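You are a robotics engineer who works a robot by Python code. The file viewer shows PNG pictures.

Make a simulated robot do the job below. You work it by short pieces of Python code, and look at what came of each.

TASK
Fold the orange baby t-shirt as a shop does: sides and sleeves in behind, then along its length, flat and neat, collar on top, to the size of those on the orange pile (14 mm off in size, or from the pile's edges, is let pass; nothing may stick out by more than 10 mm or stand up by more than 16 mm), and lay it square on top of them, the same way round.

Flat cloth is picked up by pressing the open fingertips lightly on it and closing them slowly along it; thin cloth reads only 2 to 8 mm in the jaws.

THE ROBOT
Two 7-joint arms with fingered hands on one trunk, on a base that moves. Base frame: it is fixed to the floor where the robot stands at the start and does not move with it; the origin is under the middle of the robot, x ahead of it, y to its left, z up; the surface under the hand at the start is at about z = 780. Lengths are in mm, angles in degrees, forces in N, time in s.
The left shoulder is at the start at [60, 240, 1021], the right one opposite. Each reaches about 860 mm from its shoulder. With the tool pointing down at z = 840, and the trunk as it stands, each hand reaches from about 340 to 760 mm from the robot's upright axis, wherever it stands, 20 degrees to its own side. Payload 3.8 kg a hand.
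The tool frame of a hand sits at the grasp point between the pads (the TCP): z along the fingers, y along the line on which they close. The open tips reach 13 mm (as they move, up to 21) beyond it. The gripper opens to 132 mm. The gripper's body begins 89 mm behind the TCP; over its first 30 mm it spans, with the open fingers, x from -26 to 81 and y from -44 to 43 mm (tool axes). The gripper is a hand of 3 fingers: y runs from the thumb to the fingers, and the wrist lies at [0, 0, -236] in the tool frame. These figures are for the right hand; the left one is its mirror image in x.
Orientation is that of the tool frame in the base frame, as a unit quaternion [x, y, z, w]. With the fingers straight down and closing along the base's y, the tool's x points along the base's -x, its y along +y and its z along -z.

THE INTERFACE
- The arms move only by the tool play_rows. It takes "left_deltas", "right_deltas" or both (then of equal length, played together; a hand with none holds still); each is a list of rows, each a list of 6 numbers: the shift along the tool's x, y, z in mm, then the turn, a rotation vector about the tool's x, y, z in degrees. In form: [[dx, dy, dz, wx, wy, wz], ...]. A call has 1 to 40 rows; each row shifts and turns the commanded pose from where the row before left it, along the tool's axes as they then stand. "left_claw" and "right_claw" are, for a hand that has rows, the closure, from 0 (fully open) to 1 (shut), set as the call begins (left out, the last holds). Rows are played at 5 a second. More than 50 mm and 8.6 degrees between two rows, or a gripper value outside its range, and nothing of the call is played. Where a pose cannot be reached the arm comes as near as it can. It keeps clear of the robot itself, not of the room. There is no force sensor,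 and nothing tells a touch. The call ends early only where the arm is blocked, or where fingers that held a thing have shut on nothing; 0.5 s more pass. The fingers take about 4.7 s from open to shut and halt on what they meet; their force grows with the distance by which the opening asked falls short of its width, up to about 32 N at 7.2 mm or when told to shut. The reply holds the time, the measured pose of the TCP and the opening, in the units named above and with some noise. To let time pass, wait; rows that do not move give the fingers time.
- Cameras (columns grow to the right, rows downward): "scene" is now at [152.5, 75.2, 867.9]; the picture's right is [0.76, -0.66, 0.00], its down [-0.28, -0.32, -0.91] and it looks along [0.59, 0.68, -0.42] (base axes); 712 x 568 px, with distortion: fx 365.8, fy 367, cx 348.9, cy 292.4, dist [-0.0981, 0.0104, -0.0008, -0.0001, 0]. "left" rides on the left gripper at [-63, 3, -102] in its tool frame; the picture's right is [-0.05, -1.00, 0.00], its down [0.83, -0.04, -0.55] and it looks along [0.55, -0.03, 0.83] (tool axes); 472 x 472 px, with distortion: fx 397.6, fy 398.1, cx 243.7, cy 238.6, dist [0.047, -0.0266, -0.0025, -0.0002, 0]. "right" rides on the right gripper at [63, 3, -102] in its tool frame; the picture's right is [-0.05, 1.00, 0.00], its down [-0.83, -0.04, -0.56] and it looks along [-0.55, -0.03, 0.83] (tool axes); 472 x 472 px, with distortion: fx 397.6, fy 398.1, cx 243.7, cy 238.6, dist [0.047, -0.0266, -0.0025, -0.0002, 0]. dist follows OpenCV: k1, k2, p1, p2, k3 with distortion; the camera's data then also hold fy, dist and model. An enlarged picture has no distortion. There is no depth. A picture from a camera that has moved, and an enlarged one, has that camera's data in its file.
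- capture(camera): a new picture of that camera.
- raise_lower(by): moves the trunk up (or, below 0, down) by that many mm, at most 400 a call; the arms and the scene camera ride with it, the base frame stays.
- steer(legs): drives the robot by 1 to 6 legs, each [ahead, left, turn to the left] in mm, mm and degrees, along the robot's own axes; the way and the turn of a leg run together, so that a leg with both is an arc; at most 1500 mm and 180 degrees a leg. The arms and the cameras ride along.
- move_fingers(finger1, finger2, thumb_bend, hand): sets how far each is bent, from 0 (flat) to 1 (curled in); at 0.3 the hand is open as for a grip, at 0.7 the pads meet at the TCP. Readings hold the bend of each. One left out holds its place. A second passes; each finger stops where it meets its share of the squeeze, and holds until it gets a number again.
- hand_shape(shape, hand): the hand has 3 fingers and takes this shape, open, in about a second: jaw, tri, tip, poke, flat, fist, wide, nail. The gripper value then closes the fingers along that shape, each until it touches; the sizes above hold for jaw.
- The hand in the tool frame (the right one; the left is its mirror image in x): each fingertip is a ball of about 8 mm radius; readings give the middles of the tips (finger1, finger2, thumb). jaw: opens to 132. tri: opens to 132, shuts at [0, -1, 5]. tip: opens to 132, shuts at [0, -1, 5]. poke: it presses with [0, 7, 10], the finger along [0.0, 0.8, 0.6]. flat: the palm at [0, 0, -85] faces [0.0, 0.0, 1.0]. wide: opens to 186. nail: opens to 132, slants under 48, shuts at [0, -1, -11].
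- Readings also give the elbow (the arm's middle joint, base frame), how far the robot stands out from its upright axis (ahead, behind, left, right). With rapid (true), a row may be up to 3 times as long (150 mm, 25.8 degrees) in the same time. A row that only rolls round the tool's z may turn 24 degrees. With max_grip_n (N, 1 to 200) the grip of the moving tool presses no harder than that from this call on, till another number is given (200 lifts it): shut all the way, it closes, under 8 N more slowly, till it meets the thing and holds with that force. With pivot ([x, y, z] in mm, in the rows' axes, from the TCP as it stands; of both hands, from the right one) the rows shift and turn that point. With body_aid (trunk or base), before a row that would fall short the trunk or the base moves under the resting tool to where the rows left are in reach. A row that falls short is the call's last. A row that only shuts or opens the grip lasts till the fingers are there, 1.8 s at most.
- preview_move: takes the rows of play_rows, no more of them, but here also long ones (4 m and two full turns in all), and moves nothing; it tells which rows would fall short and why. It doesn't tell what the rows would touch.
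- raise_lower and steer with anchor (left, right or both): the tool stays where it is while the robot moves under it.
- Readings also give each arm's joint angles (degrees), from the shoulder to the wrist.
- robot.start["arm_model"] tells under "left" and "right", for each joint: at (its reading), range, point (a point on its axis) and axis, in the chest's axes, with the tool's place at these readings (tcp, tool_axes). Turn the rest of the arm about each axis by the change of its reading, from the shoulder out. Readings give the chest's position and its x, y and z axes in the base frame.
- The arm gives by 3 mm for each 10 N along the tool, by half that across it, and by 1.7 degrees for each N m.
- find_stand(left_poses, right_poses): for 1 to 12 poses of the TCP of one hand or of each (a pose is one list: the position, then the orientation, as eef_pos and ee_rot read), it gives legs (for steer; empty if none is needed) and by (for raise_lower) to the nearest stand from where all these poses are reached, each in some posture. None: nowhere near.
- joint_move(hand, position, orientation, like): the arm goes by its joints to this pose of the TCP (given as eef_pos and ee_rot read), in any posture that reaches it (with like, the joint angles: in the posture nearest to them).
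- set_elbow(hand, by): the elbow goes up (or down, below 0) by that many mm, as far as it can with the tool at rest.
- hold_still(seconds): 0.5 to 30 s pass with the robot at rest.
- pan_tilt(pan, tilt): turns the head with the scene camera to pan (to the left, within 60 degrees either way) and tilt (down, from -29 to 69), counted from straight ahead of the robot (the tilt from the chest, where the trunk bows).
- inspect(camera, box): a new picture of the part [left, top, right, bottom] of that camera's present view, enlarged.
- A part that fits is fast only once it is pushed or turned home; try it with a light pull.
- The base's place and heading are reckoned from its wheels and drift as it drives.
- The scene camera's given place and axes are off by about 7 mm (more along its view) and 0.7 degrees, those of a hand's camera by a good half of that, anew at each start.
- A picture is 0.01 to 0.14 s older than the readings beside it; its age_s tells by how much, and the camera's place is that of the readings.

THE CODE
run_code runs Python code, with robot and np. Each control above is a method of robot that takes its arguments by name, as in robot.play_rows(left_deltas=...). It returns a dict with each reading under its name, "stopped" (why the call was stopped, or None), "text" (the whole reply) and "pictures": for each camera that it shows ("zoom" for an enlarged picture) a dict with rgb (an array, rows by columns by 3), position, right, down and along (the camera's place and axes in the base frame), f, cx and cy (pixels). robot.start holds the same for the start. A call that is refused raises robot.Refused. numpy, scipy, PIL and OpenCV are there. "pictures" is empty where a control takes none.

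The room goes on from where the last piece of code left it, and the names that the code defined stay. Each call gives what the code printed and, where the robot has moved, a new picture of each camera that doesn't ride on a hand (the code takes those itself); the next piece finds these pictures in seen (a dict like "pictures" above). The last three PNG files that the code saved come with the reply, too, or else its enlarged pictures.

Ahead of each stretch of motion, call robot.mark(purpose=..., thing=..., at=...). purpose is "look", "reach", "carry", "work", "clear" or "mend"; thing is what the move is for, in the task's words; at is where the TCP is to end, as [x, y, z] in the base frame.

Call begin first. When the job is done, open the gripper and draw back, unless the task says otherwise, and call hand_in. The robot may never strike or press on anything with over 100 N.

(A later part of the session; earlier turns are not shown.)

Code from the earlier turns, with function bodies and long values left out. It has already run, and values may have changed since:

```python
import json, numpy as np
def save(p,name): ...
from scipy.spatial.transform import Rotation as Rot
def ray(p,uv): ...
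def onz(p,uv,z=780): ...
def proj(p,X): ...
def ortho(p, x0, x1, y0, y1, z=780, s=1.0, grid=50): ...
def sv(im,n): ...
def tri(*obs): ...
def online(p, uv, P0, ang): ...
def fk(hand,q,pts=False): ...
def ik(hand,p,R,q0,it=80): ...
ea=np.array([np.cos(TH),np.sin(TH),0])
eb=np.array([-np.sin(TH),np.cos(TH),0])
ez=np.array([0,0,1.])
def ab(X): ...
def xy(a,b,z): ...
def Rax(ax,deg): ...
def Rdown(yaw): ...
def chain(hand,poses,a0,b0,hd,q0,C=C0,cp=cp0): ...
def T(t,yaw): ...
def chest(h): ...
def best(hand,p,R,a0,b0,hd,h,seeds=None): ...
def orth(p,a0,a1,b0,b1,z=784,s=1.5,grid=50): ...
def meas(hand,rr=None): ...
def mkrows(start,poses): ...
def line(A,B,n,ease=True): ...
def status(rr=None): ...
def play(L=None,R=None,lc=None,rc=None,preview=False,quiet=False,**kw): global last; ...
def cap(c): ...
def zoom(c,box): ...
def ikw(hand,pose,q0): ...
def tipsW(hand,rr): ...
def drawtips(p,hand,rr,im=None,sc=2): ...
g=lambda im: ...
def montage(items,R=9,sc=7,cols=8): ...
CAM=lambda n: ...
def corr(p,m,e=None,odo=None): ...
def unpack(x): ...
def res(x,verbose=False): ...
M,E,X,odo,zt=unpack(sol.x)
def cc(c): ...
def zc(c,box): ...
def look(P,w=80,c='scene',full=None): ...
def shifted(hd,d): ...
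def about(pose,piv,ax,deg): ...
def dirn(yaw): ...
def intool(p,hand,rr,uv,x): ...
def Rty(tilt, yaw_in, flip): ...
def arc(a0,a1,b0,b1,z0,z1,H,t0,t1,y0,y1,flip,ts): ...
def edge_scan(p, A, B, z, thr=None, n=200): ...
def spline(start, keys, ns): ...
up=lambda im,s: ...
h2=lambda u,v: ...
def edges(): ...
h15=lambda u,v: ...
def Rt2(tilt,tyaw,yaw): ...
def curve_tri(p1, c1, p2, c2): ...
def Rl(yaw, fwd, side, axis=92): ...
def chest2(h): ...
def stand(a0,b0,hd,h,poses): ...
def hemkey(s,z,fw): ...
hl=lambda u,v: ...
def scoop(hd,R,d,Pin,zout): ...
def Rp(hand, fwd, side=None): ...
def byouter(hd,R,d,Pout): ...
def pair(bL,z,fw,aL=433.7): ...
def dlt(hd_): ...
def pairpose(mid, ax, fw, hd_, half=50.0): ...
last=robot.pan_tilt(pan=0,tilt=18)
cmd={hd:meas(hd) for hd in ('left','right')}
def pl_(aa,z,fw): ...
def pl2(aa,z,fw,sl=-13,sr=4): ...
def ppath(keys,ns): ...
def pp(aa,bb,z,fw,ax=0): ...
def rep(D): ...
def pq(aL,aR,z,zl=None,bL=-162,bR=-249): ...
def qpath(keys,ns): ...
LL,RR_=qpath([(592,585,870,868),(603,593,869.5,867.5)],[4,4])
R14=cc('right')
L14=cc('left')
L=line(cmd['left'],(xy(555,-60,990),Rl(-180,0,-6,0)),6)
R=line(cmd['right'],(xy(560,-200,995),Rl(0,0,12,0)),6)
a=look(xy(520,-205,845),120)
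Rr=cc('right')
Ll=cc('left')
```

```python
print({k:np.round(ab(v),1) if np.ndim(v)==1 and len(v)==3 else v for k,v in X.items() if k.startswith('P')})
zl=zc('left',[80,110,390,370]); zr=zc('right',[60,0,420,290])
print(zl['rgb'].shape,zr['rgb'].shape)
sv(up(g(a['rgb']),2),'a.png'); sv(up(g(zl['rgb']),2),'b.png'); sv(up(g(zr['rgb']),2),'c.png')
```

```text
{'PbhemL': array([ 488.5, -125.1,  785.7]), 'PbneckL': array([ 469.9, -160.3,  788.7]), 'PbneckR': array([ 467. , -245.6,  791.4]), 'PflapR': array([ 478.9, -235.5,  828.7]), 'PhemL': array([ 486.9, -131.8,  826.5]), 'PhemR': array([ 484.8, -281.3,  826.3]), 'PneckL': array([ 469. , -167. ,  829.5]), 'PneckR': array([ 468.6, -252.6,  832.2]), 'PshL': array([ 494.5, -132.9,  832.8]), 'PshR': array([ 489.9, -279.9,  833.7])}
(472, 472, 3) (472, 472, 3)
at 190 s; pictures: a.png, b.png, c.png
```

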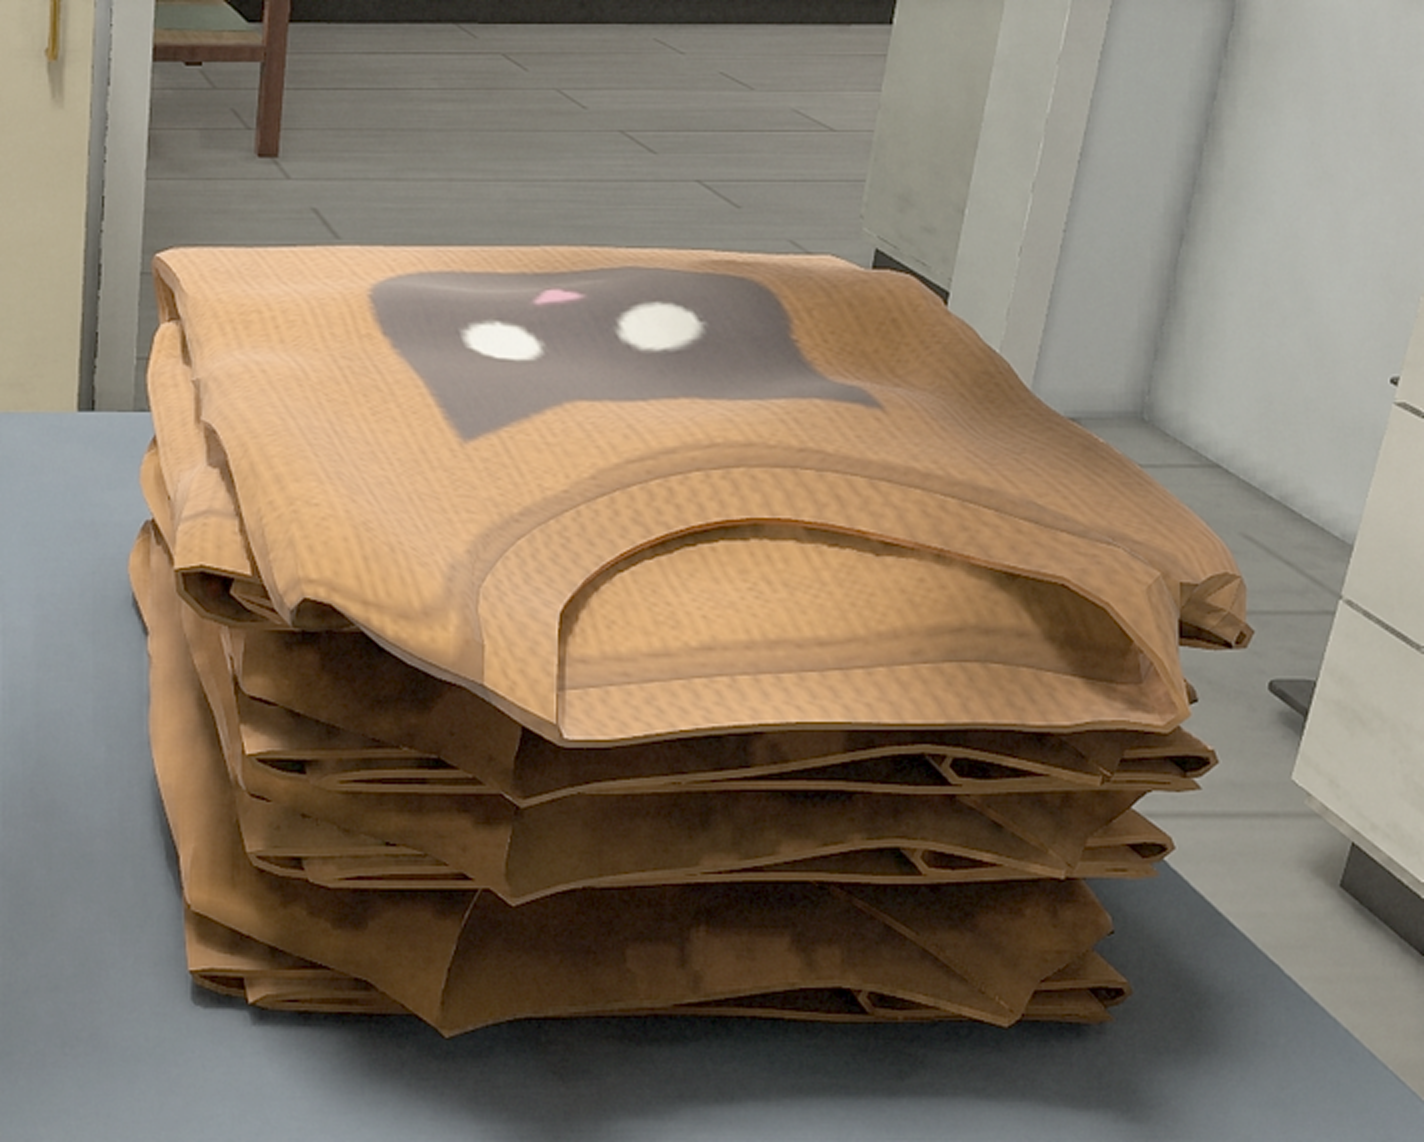

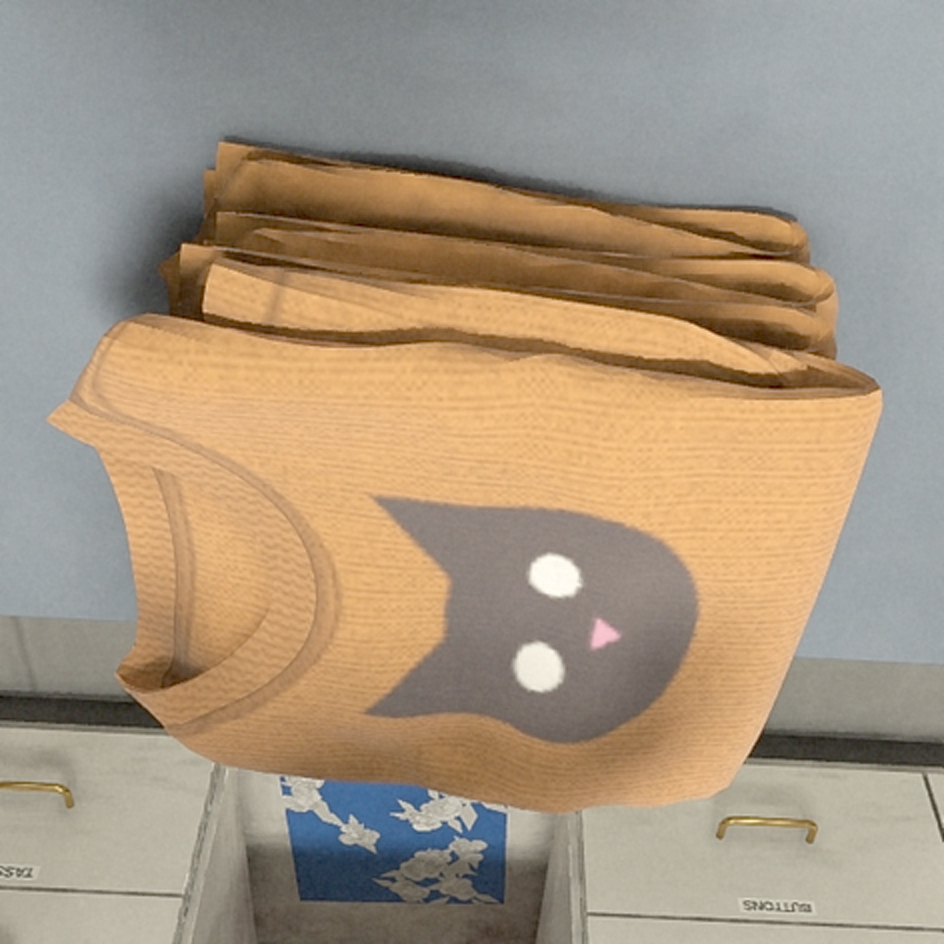

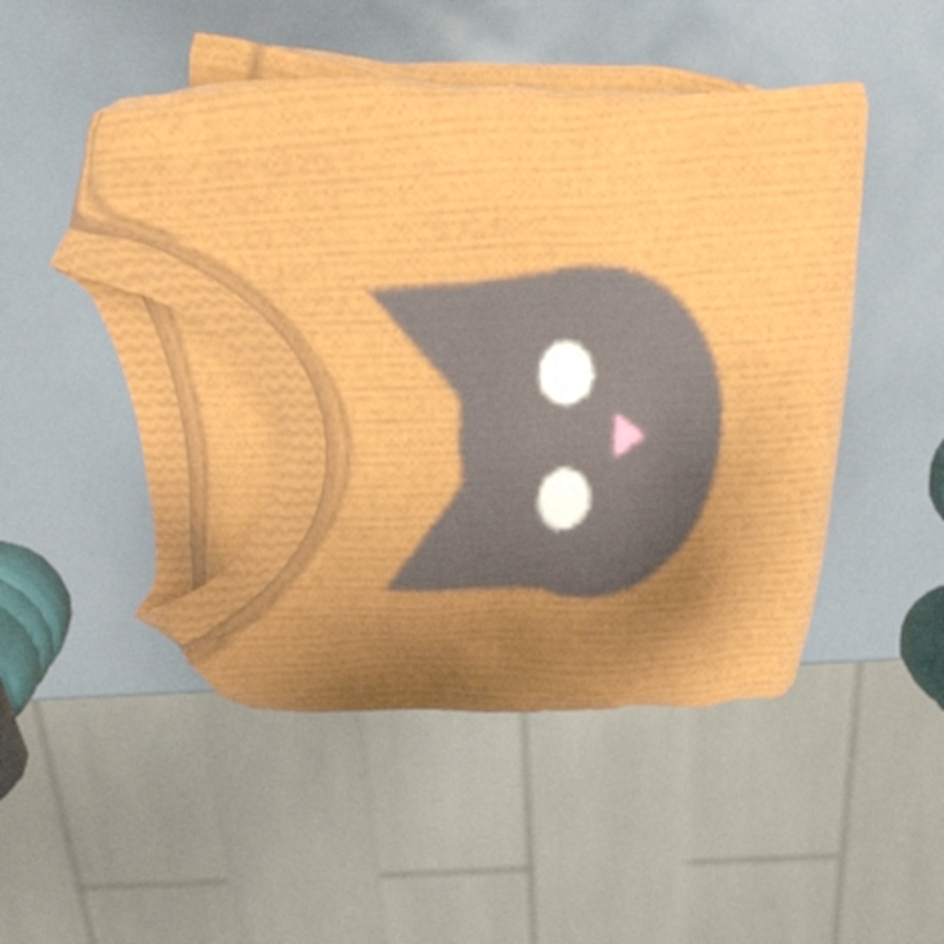

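```python
hh=lambda u,v:((u+0.5)/2-0.5,(v+0.5)/2-0.5)
D={
'neckL':[(a,hh(562,738)),(zl,hh(48,419)),(zr,hh(51,264))],
'neckR':[(a,hh(1180,722)),(zl,hh(116,675)),(zr,hh(137,613))],
'earL':[(a,hh(465,442)),(zl,hh(369,495)),(zr,hh(369,290))],
'earR':[(a,hh(886,409)),(zl,hh(364,713)),(zr,hh(386,590))],
'eyeL':[(a,hh(502,341)),(zl,hh(555,576)),(zr,hh(566,372))],
'eyeR':[(a,hh(660,327)),(zl,hh(539,667)),(zr,hh(564,498))],
'nose':[(a,hh(558,296)),(zl,hh(604,634)),(zr,hh(626,436))],
'hemLtop':[(a,hh(176,568)),(zl,hh(203,313)),(zr,hh(196,33))],
'farL':[(a,hh(160,254)),(zl,hh(880,392)),(zr,hh(863,85))],
'shL':[(a,hh(298,604)),(zl,hh(112,328)),(zr,hh(100,110))],
'PbhemL':[(a,hh(188,970)),(zl,hh(219,142))],
'PhemL':[(a,hh(244,755)),(zl,hh(182,245))],
'P2hemL':[(a,hh(248,855)),(zl,hh(218,212))],
}
T=rep(D)
print('LR only'); _=rep({k:v[1:] for k,v in D.items() if len(v)==3})
print('scene+R'); _=rep({k:[v[0],v[2]] for k,v in D.items() if len(v)==3})
print('scene+L'); _=rep({k:[v[0],v[1]] for k,v in D.items() if len(v)==3})
print(ab(np.array(a['position'])),ab(np.array(zl['position'])),ab(np.array(zr['position'])))
```

```text
neckL    [ 456.3 -165.2  854. ] [4.9, 8.1, 5.1]
neckR    [ 460.3 -252.1  854.4] [5.8, 9.4, 4.7]
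earL     [ 531.2 -173.7  865.9] [5.1, 7.8, 4.6]
earR     [ 529.6 -242.7  872.5] [5.3, 8.6, 4.8]
eyeL     [ 574.9 -193.6  868.6] [5.6, 8.5, 4.7]
eyeR     [ 573.4 -222.3  871.9] [5.6, 8.7, 4.9]
nose     [ 587.9 -208.   873.2] [5.6, 8.6, 4.7]
hemLtop  [ 498.1 -122.8  862.2] [9.1, 12.7, 6.3]
farL     [ 638.8 -138.8  865.6] [5.1, 7.7, 4.7]
shL      [ 477.4 -134.1  862.8] [4.7, 7.3, 4.4]
PbhemL   [ 488.6 -127.9  789.6] [5.9, 5.9]
PhemL    [ 487.1 -133.9  830.3] [5.9, 5.9]
P2hemL   [ 491.3 -136.7  809.5] [5.9, 5.9]
LR only
neckL    [ 464.4 -159.7  873.2] [0.5, 0.5]
neckR    [ 469.1 -239.1  876.8] [0.4, 0.4]
earL     [ 533.6 -168.   883.6] [0.6, 0.6]
earR     [ 532.4 -230.7  892.6] [0.6, 0.6]
eyeL     [ 574.3 -186.2  887.5] [1.2, 1.2]
eyeR     [ 572.9 -212.   891.9] [1.1, 1.1]
nose     [ 586.4 -199.3  892.2] [1.3, 1.3]
hemLtop  [ 505.  -120.4  888.2] [0.5, 0.5]
farL     [ 634.4 -135.3  882.2] [2.1, 2.1]
shL      [ 483.1 -131.4  879. ] [1.0, 1.0]
scene+R
neckL    [ 453.8 -161.8  850. ] [1.7, 1.7]
neckR    [ 458.4 -249.6  849.1] [0.6, 0.6]
earL     [ 529.9 -170.9  861.1] [1.6, 1.6]
earR     [ 528.1 -240.7  867.2] [1.2, 1.2]
eyeL     [ 574.1 -191.2  863.1] [1.6, 1.6]
eyeR     [ 572.6 -220.3  866.2] [1.6, 1.6]
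nose     [ 587.4 -205.9  867.5] [1.6, 1.6]
hemLtop  [ 497.  -117.   854.4] [1.6, 1.6]
farL     [ 638.3 -136.   860.9] [2.2, 2.2]
shL      [ 475.1 -130.7  859.3] [1.4, 1.4]
scene+L
neckL    [ 457.1 -169.5  851.8] [5.8, 5.8]
neckR    [ 461.2 -257.1  853. ] [7.1, 7.1]
earL     [ 532.6 -177.8  863.8] [5.9, 5.9]
earR     [ 531.5 -248.   871. ] [6.3, 6.3]
eyeL     [ 577.6 -198.6  866.4] [6.3, 6.3]
eyeR     [ 576.  -227.7  870. ] [6.5, 6.5]
nose     [ 590.9 -213.3  871.1] [6.3, 6.3]
hemLtop  [ 497.7 -127.2  859.7] [10.3, 10.3]
farL     [ 643.6 -143.4  862. ] [5.4, 5.4]
shL      [ 478.4 -137.4  860.6] [5.4, 5.4]
[219.4 -65.1 991.8] [ 552.5    6.7 1078.1] [ 560.  -154.4 1112.2]
at 190 s; pictures: none, as the robot has not moved
```

```python
def ona(p,uv,av):
    P0=ab(onz(p,uv,800)); P1=ab(onz(p,uv,900)); t=(av-P0[0])/(P1[0]-P0[0]); return P0+t*(P1-P0)
for nm,uv in {'hemR':(1253,635),'hemRtop':(1240,578),'PhemR':(1217,758),'P2hemR':(1172,848),'PbhemR':(1130,990),'hemLtop':(176,568),'hemLbot':(180,597),'hemLbot2':(220,618),'PhemL':(244,755),'PneckL':(520,803),'PneckR':(1110,780),'P2neckL':(512,900),'P2neckR':(1062,875),'PbneckL':(445,1035),'PbneckR':(1010,1025)}.items():
    print(nm,[np.round(ona(a,hh(*uv),av),1) for av in (469,485,492,499)])
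z1=look(xy(495,-130,845),45); z2=look(xy(495,-280,840),45)
sv(up(g(z1['rgb']),1.5),'a.png'); sv(up(g(z2['rgb']),1.5),'b.png')
z3=zc('left',[110,130,260,280]); sv(up(g(z3['rgb']),2),'c.png')
```

```text
hemR [array([[469., 469., 469.]]), array([[485., 485., 485.]]), array([[492., 492., 492.]]), array([[499., 499., 499.]])]
hemRtop [array([[469., 469., 469.]]), array([[485., 485., 485.]]), array([[492., 492., 492.]]), array([[499., 499., 499.]])]
PhemR [array([[469., 469., 469.]]), array([[485., 485., 485.]]), array([[492., 492., 492.]]), array([[499., 499., 499.]])]
P2hemR [array([[469., 469., 469.]]), array([[485., 485., 485.]]), array([[492., 492., 492.]]), array([[499., 499., 499.]])]
PbhemR [array([[469., 469., 469.]]), array([[485., 485., 485.]]), array([[492., 492., 492.]]), array([[499., 499., 499.]])]
hemLtop [array([[469., 469., 469.]]), array([[485., 485., 485.]]), array([[492., 492., 492.]]), array([[499., 499., 499.]])]
hemLbot [array([[469., 469., 469.]]), array([[485., 485., 485.]]), array([[492., 492., 492.]]), array([[499., 499., 499.]])]
hemLbot2 [array([[469., 469., 469.]]), array([[485., 485., 485.]]), array([[492., 492., 492.]]), array([[499., 499., 499.]])]
PhemL [array([[469., 469., 469.]]), array([[485., 485., 485.]]), array([[492., 492., 492.]]), array([[499., 499., 499.]])]
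PneckL [array([[469., 469., 469.]]), array([[485., 485., 485.]]), array([[492., 492., 492.]]), array([[499., 499., 499.]])]
PneckR [array([[469., 469., 469.]]), array([[485., 485., 485.]]), array([[492., 492., 492.]]), array([[499., 499., 499.]])]
P2neckL [array([[469., 469., 469.]]), array([[485., 485., 485.]]), array([[492., 492., 492.]]), array([[499., 499., 499.]])]
P2neckR [array([[469., 469., 469.]]), array([[485., 485., 485.]]), array([[492., 492., 492.]]), array([[499., 499., 499.]])]
PbneckL [array([[469., 469., 469.]]), array([[485., 485., 485.]]), array([[492., 492., 492.]]), array([[499., 499., 499.]])]
PbneckR [array([[469., 469., 469.]]), array([[485., 485., 485.]]), array([[492., 492., 492.]]), array([[499., 499., 499.]])]
at 190 s; pictures: a.png, b.png, c.png
```

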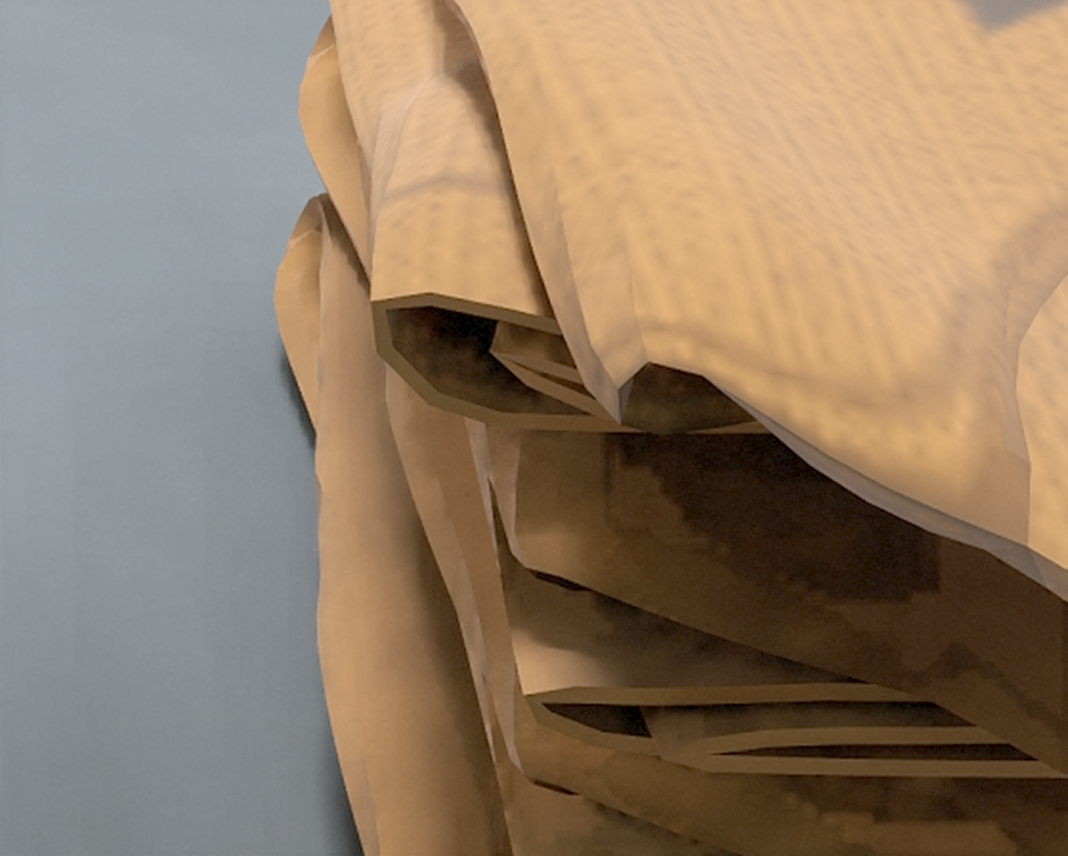

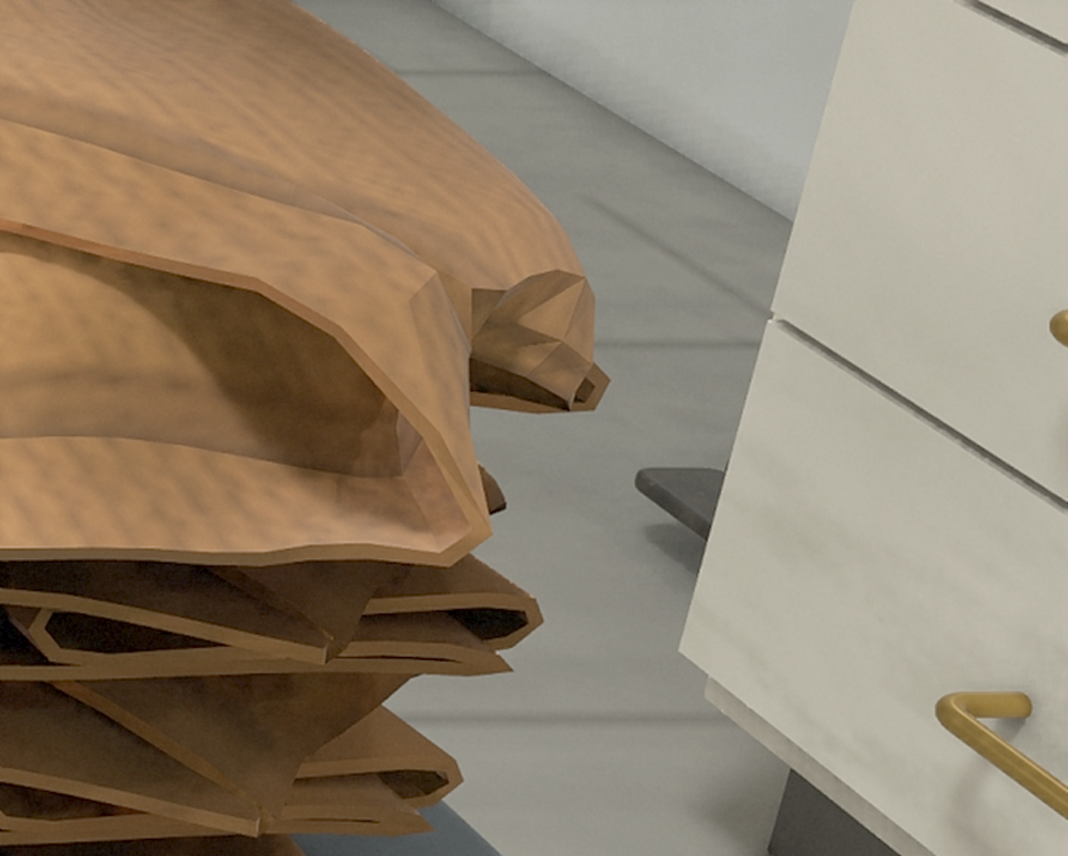

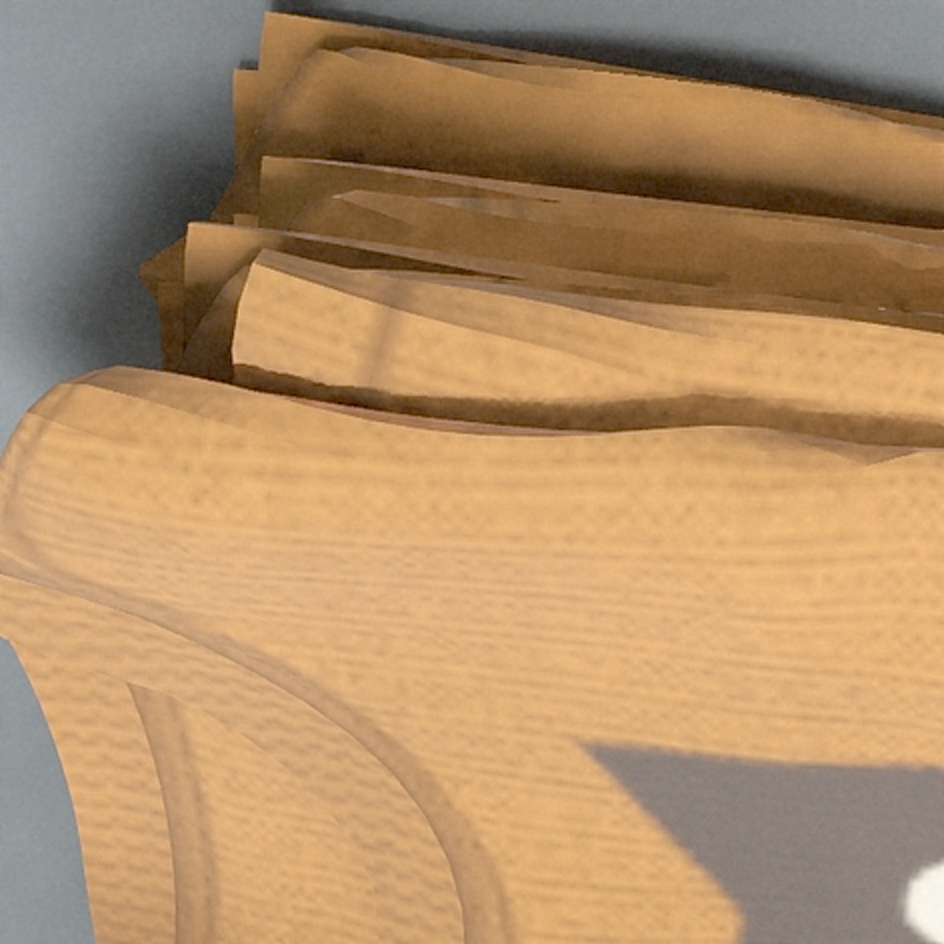

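```python
def ona(p,uv,av):
    P0=ab(np.ravel(onz(p,uv,800))); P1=ab(np.ravel(onz(p,uv,900))); t=(av-P0[0])/(P1[0]-P0[0]); return P0+t*(P1-P0)
for nm,uv in {'hemR':(1253,635),'shR':(1240,578),'PhemR':(1217,758),'P2hemR':(1172,848),'PbhemR':(1130,990),'hemLtop':(176,568),'hemLbot':(180,597),'hemLbot2':(220,618),'PhemL':(244,755),'P2hemL':(248,855),'PneckL':(520,803),'PneckR':(1110,780),'P2neckL':(512,900),'P2neckR':(1062,875),'PbneckL':(445,1035),'PbneckR':(1010,1025)}.items():
    print(f'{nm:9s}',*[np.round(ona(a,hh(*uv),av),1) for av in (469,478,485,492,499)])
# left camera: fit a shift + turn from common points
from scipy.optimize import least_squares
D['hemLtop'][1]=(zl,hh(215,263))
def adj(p,x):
    q=dict(p); Rm=Rot.from_rotvec(np.radians(x[3:6])).as_matrix()
    q['position']=np.array(p['position'])+x[:3]
    for k in ('right','down','along'): q[k]=Rm@np.array(p[k])
    return q
names=list(D)
def res(x):
    cams={id(a):a,id(zl):adj(zl,x[:6]),id(zr):adj(zr,x[6:12])}
    r=[]
    for i,n in enumerate(names):
        P=x[12+3*i:15+3*i]
        for p,uv in D[n]: r+=list((proj(cams[id(p)],P)[0]-np.array(uv))/(1.5 if n in('shL','farL') else 0.7))
        if n=='PbhemL': r+=list((P-X['PbhemL'])/1.0)
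        if n=='PhemL': r+=list((P-X['PhemL'])/1.0)
    r+=list(x[:3]/6)+list(x[3:6]/0.7)+list(x[6:9]/3)+list(x[9:12]/0.5)
    return np.array(r)
x0=np.r_[np.zeros(12),np.concatenate([xy(*T[n]) for n in names])]
s=least_squares(res,x0); print('left',ab(s.x[:3]),s.x[3:6],'right',ab(s.x[6:9]),s.x[9:12],'rms',np.sqrt(np.mean(s.fun**2)))
for i,n in enumerate(names): print(f'{n:8s}',ab(s.x[12+3*i:15+3*i]))
zl2=adj(zl,s.x[:6]); zr2=adj(zr,s.x[6:12]); adjL=s.x[:6].copy(); adjR=s.x[6:12].copy()
```

```text
hemR      [ 469.  -265.9  856.8] [ 478.  -273.2  852. ] [ 485.  -278.8  848.2] [ 492.  -284.4  844.4] [ 499.  -290.1  840.6]
shR       [ 469.  -262.1  865.7] [ 478.  -269.2  861.2] [ 485.  -274.7  857.7] [ 492.  -280.2  854.1] [ 499.  -285.7  850.6]
PhemR     [ 469.  -265.2  837. ] [ 478.  -272.4  831.4] [ 485.  -278.   827.1] [ 492.  -283.6  822.7] [ 499.  -289.2  818.4]
P2hemR    [ 469.  -261.9  821.9] [ 478.  -269.   815.8] [ 485.  -274.5  811. ] [ 492.  -280.   806.3] [ 499.  -285.5  801.5]
PbhemR    [ 469.  -260.8  797.1] [ 478.  -267.9  790. ] [ 485.  -273.3  784.6] [ 492.  -278.8  779.1] [ 499.  -284.3  773.7]
hemLtop   [ 469.  -113.2  867.9] [ 478.  -115.   863.4] [ 485.  -116.3  860. ] [ 492.  -117.7  856.5] [ 499. -119.  853.]
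hemLbot   [ 469.  -114.   863.4] [ 478.  -115.8  858.8] [ 485.  -117.1  855.2] [ 492.  -118.5  851.6] [ 499.  -119.9  848. ]
hemLbot2  [ 469.  -119.8  860.2] [ 478.  -121.8  855.4] [ 485.  -123.3  851.7] [ 492.  -124.8  848. ] [ 499.  -126.4  844.3]
PhemL     [ 469.  -124.6  838.2] [ 478.  -126.7  832.7] [ 485.  -128.4  828.4] [ 492.  -130.   824.1] [ 499.  -131.7  819.8]
P2hemL    [ 469.  -126.2  821.5] [ 478.  -128.4  815.4] [ 485.  -130.1  810.6] [ 492.  -131.8  805.8] [ 499.  -133.6  801.1]
PneckL    [ 469.  -165.1  830.1] [ 478.  -168.7  824.2] [ 485.  -171.5  819.7] [ 492.  -174.3  815.2] [ 499.  -177.1  810.6]
PneckR    [ 469.  -250.4  833.4] [ 478.  -257.1  827.7] [ 485.  -262.3  823.3] [ 492.  -267.5  818.8] [ 499.  -272.7  814.4]
P2neckL   [ 469.  -165.7  813.6] [ 478.  -169.4  807.1] [ 485.  -172.2  802.1] [ 492.  -175.   797.1] [ 499.  -177.8  792.1]
P2neckR   [ 469.  -246.5  817.4] [ 478.  -253.1  811.1] [ 485.  -258.2  806.2] [ 492.  -263.3  801.3] [ 499.  -268.3  796.4]
PbneckL   [ 469.  -158.1  789.6] [ 478.  -161.5  782.3] [ 485.  -164.1  776.7] [ 492.  -166.7  771. ] [ 499.  -169.3  765.3]
PbneckR   [ 469.  -243.8  790.8] [ 478.  -250.2  783.6] [ 485.  -255.3  778. ] [ 492.  -260.3  772.3] [ 499.  -265.3  766.7]
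left [-1.7  2.4 -4.2] [1.5 0.1 0.2] right [ 0.6 -3.2 -1.3] [-0.2 -0.5 -0.2] rms 0.6756798543668036
neckL    [ 457.3 -164.9  847.9]
neckR    [ 461.4 -252.8  847.5]
earL     [ 532.8 -173.6  859.8]
earR     [ 531.1 -243.7  866.1]
eyeL     [ 577.2 -194.1  862.1]
eyeR     [ 575.6 -223.2  865.3]
nose     [ 590.4 -208.8  866.6]
hemLtop  [ 500.4 -119.3  852.2]
farL     [ 642.4 -138.5  859. ]
shL      [ 478.6 -133.2  857.2]
PbhemL   [ 489.3 -123.   786.1]
PhemL    [ 487.6 -129.2  826.8]
P2hemL   [ 491.8 -131.8  805.9]
at 190 s; pictures: none, as the robot has not moved
```

```python
def oz(p,uv,z): return np.round(ab(np.ravel(onz(p,hh(*uv),z))),1)
def onb(p,uv,bv):
    P0=ab(np.ravel(onz(p,hh(*uv),800))); P1=ab(np.ravel(onz(p,hh(*uv),900))); t=(bv-P0[1])/(P1[1]-P0[1]); return np.round(P0+t*(P1-P0),1)
print('lower left edge',[oz(zr2,uv,851) for uv in [(196,33),(260,44),(330,55),(400,63),(500,64),(600,66),(670,68),(720,78),(760,88)]])
print('upper left edge',[oz(zr2,uv,857) for uv in [(120,98),(190,88),(260,81),(400,85),(500,88),(600,92),(760,90),(860,84)]])
print('far edge',[oz(zr2,uv,856) for uv in [(866,100),(858,250),(842,400),(822,560),(797,680)]])
print('right edge',[oz(zr2,uv,858) for uv in [(215,690),(260,708),(400,711),(520,712),(650,706),(780,696)]])
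print('pile far-left folds',[oz(zl2,uv,z) for uv,z in [((808,240),793),((833,290),813),((836,335),832)]])
print('pile left edge (top shirt)',[oz(zl2,uv,827) for uv in [(182,245),(400,270),(600,293),(780,306)]])
print('pile left edge (2nd)',[oz(zl2,uv,806) for uv in [(218,212),(400,228),(600,255),(780,261)]])
print('lower left edge from left cam',[oz(zl2,uv,849) for uv in [(215,263),(300,267),(400,281),(500,291),(600,309),(690,324),(760,345)]])
sv(g(orth(zr2,440,670,-310,-100,z=852,s=4,grid=10)),'a.png')
```

```text
lower left edge [array([ 499.9, -119.4,  851. ]), array([ 513.5, -122.2,  851. ]), array([ 528.4, -125.2,  851. ]), array([ 543.5, -127.6,  851. ]), array([ 565.3, -129.1,  851. ]), array([ 587.1, -130.7,  851. ]), array([ 602.3, -132. ,  851. ]), array([ 613.3, -134.6,  851. ]), array([ 622.1, -137. ,  851. ])]
upper left edge [array([ 483. , -131.5,  857. ]), array([ 498.4, -130.4,  857. ]), array([ 513.6, -130. ,  857. ]), array([ 543.5, -132.5,  857. ]), array([ 564.9, -134.3,  857. ]), array([ 586.4, -136.3,  857. ]), array([ 620.7, -137.9,  857. ]), array([ 642., -138.,  857.])]
far edge [array([ 643.9, -141.1,  856. ]), array([ 644.5, -171.6,  856. ]), array([ 643.4, -205.3,  856. ]), array([ 641.2, -245.5,  856. ]), array([ 636.7, -278.8,  856. ])]
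right edge [array([ 482.1, -272.1,  858. ]), array([ 493.3, -278.1,  858. ]), array([ 530.7, -281.1,  858. ]), array([ 562.7, -283.1,  858. ]), array([ 597.5, -283.3,  858. ]), array([ 631.9, -282.2,  858. ])]
pile far-left folds [array([ 640. , -137.3,  793. ]), array([ 642.8, -140.1,  813. ]), array([ 639.7, -141.2,  832. ])]
pile left edge (top shirt) [array([ 487.6, -129.5,  827. ]), array([ 537.1, -132.9,  827. ]), array([ 583.8, -136.2,  827. ]), array([ 626.5, -137.2,  827. ])]
pile left edge (2nd) [array([ 491.9, -131.7,  806. ]), array([ 535.8, -133.4,  806. ]), array([ 585.3, -137.8,  806. ]), array([ 630.2, -136.8,  806. ])]
lower left edge from left cam [array([ 499.7, -121. ,  849. ]), array([ 517.4, -120.8,  849. ]), array([ 538.3, -122.9,  849. ]), array([ 559.6, -124.1,  849. ]), array([ 581.3, -127.2,  849. ]), array([ 601.2, -129.8,  849. ]), array([ 617.4, -134.2,  849. ])]
at 190 s; pictures: a.png
```

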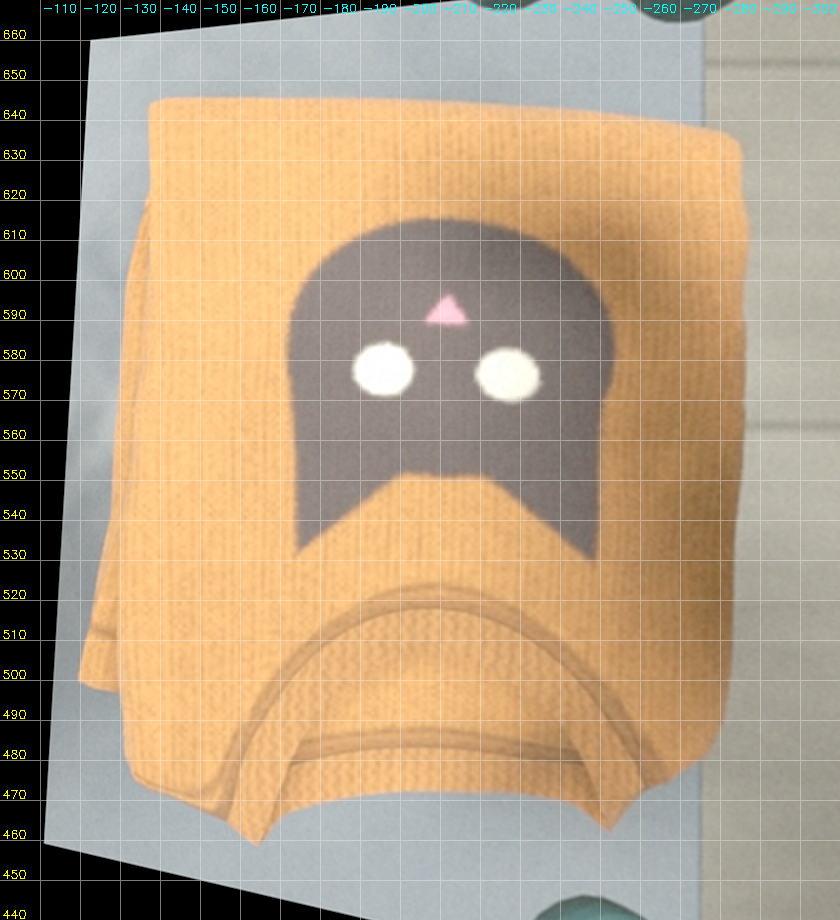

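```python
robot.mark(purpose='mend',thing='orange baby t-shirt',at=list(map(float,xy(592,-164,871.5))))
RL=Rl(-180,0,-11,0); RR=Rl(0,0,4,0)
L=spline(cmd['left'],[(xy(576,-148,925),RL),(xy(580,-164,888),RL)],[8,5])
R=spline(cmd['right'],[(xy(572,-240,928),RR),(xy(575,-247,888),RR)],[8,5])
play(L=L,R=R,lc=0.66,rc=0.64,quiet=True)
print(last['left_opening'],last['right_opening'])
L=line(cmd['left'],(xy(580,-164,871.5),RL),4); R=line(cmd['right'],(xy(575,-247,869.5),RR),4)
L+=line(L[-1],(xy(592,-164.5,871.5),RL),5); R+=line(R[-1],(xy(580,-247.2,869.5),RR),5)
play(L=L,R=R)
a0=a; a=look(xy(520,-205,845),120); Rr=cc('right'); Ll=cc('left')
sv(up(g(a['rgb']),2),'a.png'); sv(np.hstack([up(g(Ll['rgb']),1.5),up(g(Rr['rgb']),1.5)]),'b.png')
```

```text
44.2 48.3
left  ab [ 592.4 -164.4  871.9] err [0.4 0.1 0.4] rot [ 0.2 -0.2  0.1] open 44.5 q [109.0, 23.1, -70.1, 63.8, 89.9, -82.0, -115.9] tips [[-13.0, 30.9, 4.5], [12.0, 30.2, 5.1], [-0.1, -31.0, 4.0]]
right ab [ 579.9 -247.1  869.9] err [-0.1  0.1  0.4] rot [ 0.2  0.2 -0.1] open 47.6 q [110.8, 62.0, -87.2, 91.5, 101.3, -75.9, 51.2] tips [[12.1, 31.4, 5.5], [-12.0, 31.7, 4.8], [0.3, -32.5, 4.1]]
t 195.4 stopped None chest [74.6, -53.3, 1105.8]
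at 198 s; pictures: scene, a.png, b.png
```

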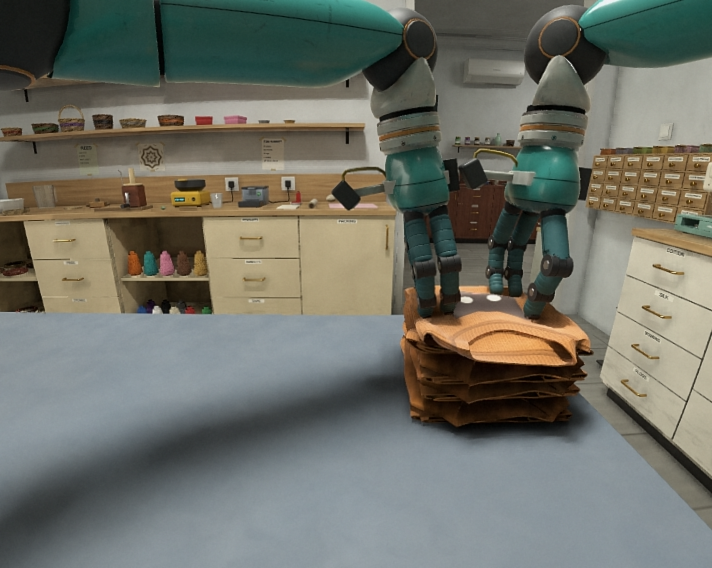

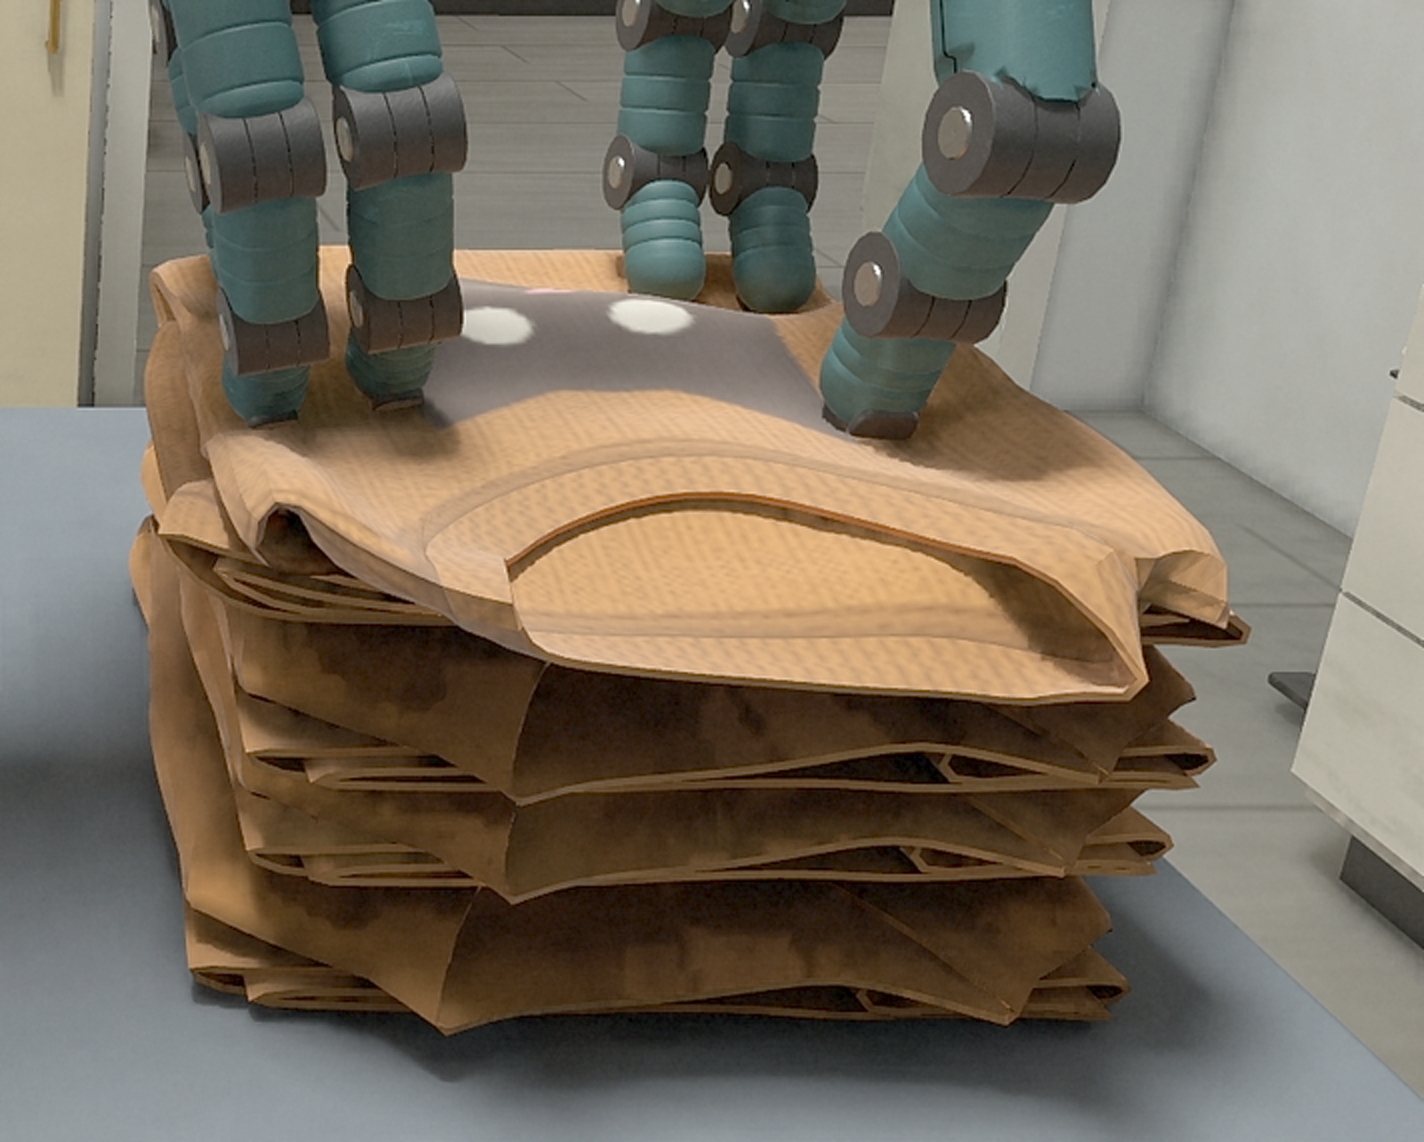

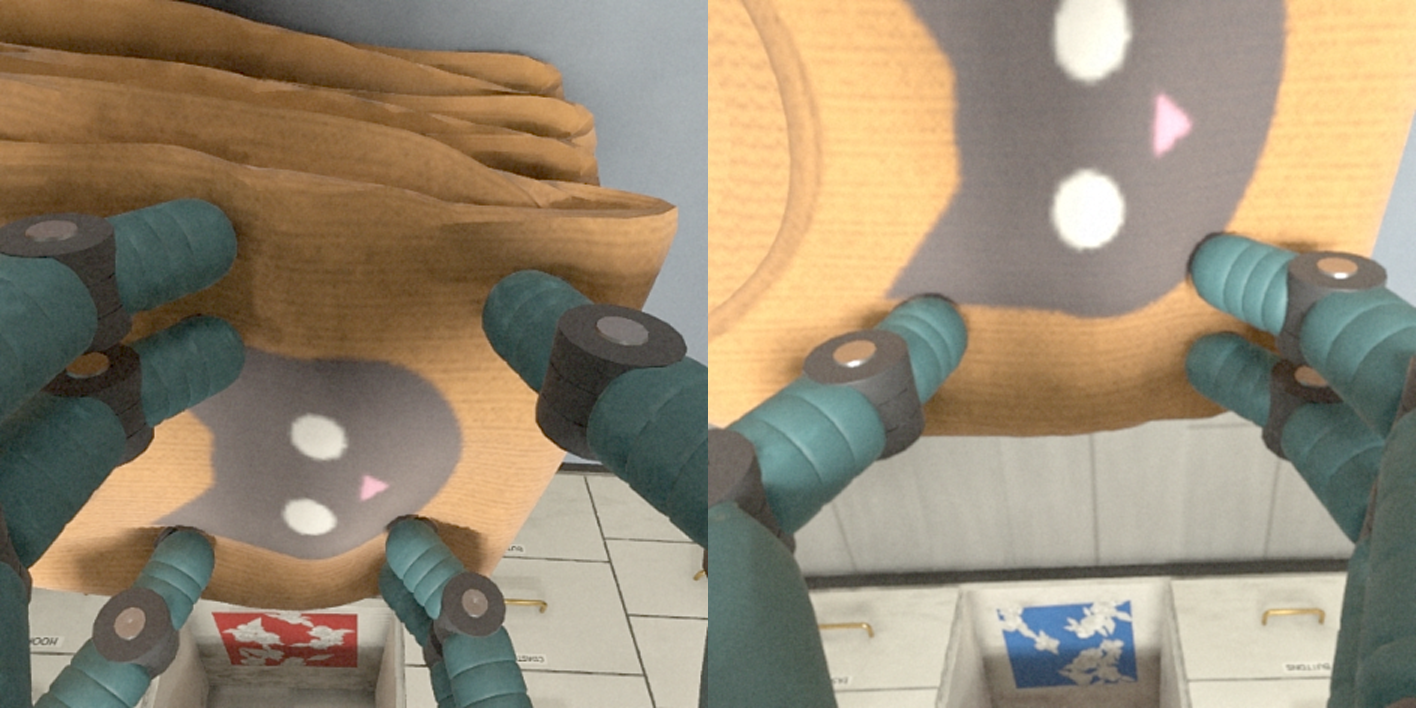

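```python
def tips(hd,rr=None):
    rr=rr or last; p,R=meas(hd,rr); return [p+R@np.array(t) for t in rr[hd+'_fingertips']]
for hd in('left','right'):
    for t in tips(hd): print(hd,ab(t),'scene px2',np.round((proj(a,t)[0]+0.5)*2,0))
L2=adj(Ll,adjL)
rep({'farL':[(a,hh(152,272)),(L2,h15(677,208))],'eyeL':[(a,hh(497,326)),(L2,h15(318,437))],'eyeR':[(a,hh(650,316)),(L2,h15(309,517))]})
print('pile far-left',[np.round(ab(np.ravel(onz(L2,h15(*uv),z))),1) for uv,z in [((562,75),793),((594,120),813),((598,165),832)]])
z1=look(xy(540,-140,855),45); sv(up(g(z1['rgb']),1.5),'a.png')
for t in tips('left'): print(np.round((proj(z1,t)[0]+0.5)*1.5,0), 'px/mm',1.5*z1['f']/np.dot(t-np.array(z1['position']),z1['along']))
```

```text
left [ 561.5 -152.5  864.9] scene px2 [306. 354.]
left [ 562.2 -177.2  869. ] scene px2 [441. 331.]
left [ 623.4 -164.9  868.1] scene px2 [299. 238.]
right [ 611.3 -234.6  865.2] scene px2 [646. 268.]
right [ 611.6 -258.7  864.1] scene px2 [761. 272.]
right [ 547.4 -246.4  866. ] scene px2 [854. 375.]
farL     [ 646.1 -138.9  853.4] [1.0, 1.0]
eyeL     [ 583.1 -195.4  863. ] [0.8, 0.8]
eyeR     [ 581.  -224.1  866. ] [1.0, 1.0]
pile far-left [array([ 639.3, -138.1,  793. ]), array([ 642.8, -140.9,  813. ]), array([ 639. , -142.6,  832. ])]
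[630. 219.] px/mm 11.636243975420145
[918. 171.] px/mm 11.647947545456994
[615. -28.] px/mm 10.048111353828409
at 199 s; pictures: a.png
```

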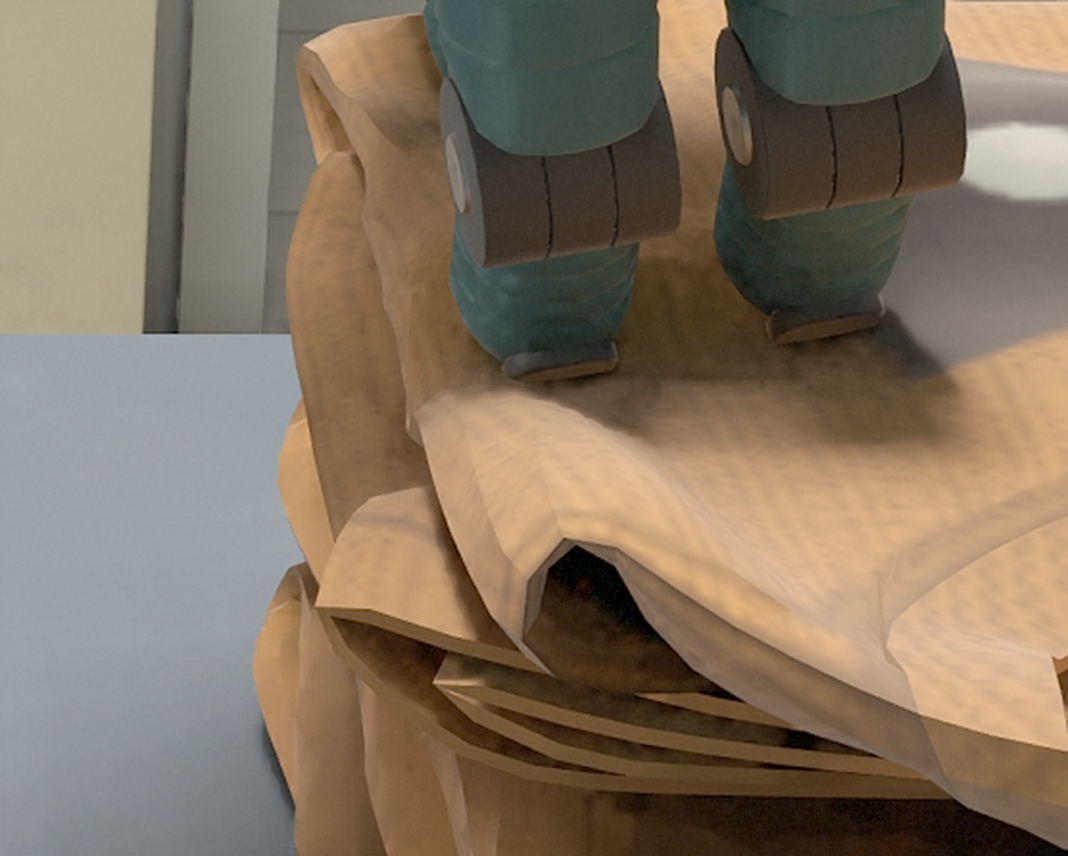

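```python
offL=np.array([-1.5,8,-4.5])   # true - told (table axes)
tB=np.array([12.2,30.5,5.0]); tT=np.array([-0.2,-31.2,4.2]); tA=np.array([-12.6,30.8,4.5])
def wallpose(Btrue,dvec,tilt):
    d=xy(*dvec)-xy(0,0,0); d/=np.linalg.norm(d)
    zt=np.cos(np.radians(tilt))*(-ez)+np.sin(np.radians(tilt))*(-eb)
    dt=(tT-tB)/np.linalg.norm(tT-tB)
    Rm=Rot.align_vectors([d,zt],[dt,[0,0,1]],weights=[1000,1])[0].as_matrix()
    return (xy(*(np.array(Btrue)-offL))-Rm@tB,Rm)
W0=wallpose((508,-103,853),(63,0,0.5),22); W1=wallpose((508,-127,853),(63,0,0.5),22)
print(ab(W0[0]),[ab(W0[0]+W0[1]@t)+offL for t in (tA,tB,tT)])
up1=shifted('left',[0,0,20])
mid=(W0[0]+np.array([0,0,30])+8*ea-8*eb,W0[1])
L=line(cmd['left'],up1,3,ease=False)+spline(up1,[mid,W0],[6,4])
print([np.round(ab(p[0])) for p in L])
o=play(L=L+line(W0,W1,5),preview=True)
```

```text
[ 541.8 -103.8  859.8] [array([512.7, -80.2, 844.3]), array([ 508., -103.,  853.]), array([ 570.9, -103. ,  853.5])]
[array([ 592., -164.,  878.]), array([ 592., -164.,  885.]), array([ 592., -164.,  892.]), array([ 584., -154.,  893.]), array([ 575., -143.,  895.]), array([ 568., -134.,  896.]), array([ 561., -125.,  895.]), array([ 555., -117.,  893.]), array([ 550., -112.,  890.]), array([ 547., -108.,  884.]), array([ 544., -106.,  877.]), array([ 543., -104.,  869.]), array([ 542., -104.,  860.])]
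every row is in reach
left fingertips at the last pose, as now bent (base frame): [[527.0, -22.0, 849.0], [526.0, -44.0, 857.0], [588.0, -34.0, 858.0]]
at 199 s; pictures: scene
```

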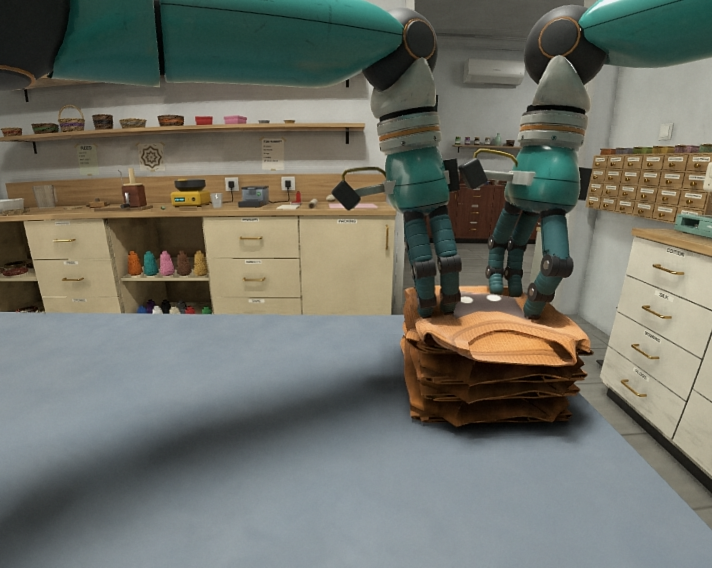

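```python
robot.mark(purpose='mend',thing='orange baby t-shirt',at=list(map(float,W1[0])))
play(L=L)
a=look(xy(520,-205,845),120); Rr=cc('right'); Ll=cc('left'); z1=look(xy(520,-122,853),45)
sv(up(g(a['rgb']),2),'a.png'); sv(np.hstack([up(g(Ll['rgb']),1.5),up(g(Rr['rgb']),1.5)]),'b.png'); sv(up(g(z1['rgb']),1.5),'c.png')
for t in tips('left'):
    tt=xy(*(ab(t)+offL)); print(ab(tt),np.round((proj(z1,tt)[0]+0.5)*1.5,0), 'px/mm',1.5*z1['f']/np.dot(t-np.array(z1['position']),z1['along']))
```

```text
left  ab [ 541.3 -104.2  859.4] err [-0.5 -0.4 -0.4] rot [-0.1 -0.  -0.1] open 44.9 q [97.3, 42.4, -65.6, 93.6, 89.5, -72.3, -120.7] tips [[-13.0, 30.9, 4.5], [12.0, 30.2, 5.1], [-0.9, -32.2, 4.2]]
right ab [ 580.1 -247.2  869.9] err [0.1 0.  0.4] rot [ 0.1  0.1 -0.1] open 47.9 q [111.0, 62.1, -87.2, 91.6, 101.4, -76.1, 51.2] tips [[11.8, 32.3, 6.5], [-12.0, 31.7, 4.8], [0.3, -32.5, 4.1]]
t 202.4 stopped None chest [74.9, -53.2, 1104.9]
[512.1 -80.3 843.7] [-13. 585.] px/mm 13.15994454968625
[ 507.8 -103.3  852.5] [301. 504.] px/mm 13.436083145002428
[ 571.5 -103.   852.9] [214. 184.] px/mm 11.297166775106462
at 202 s; pictures: scene, a.png, b.png, c.png
```

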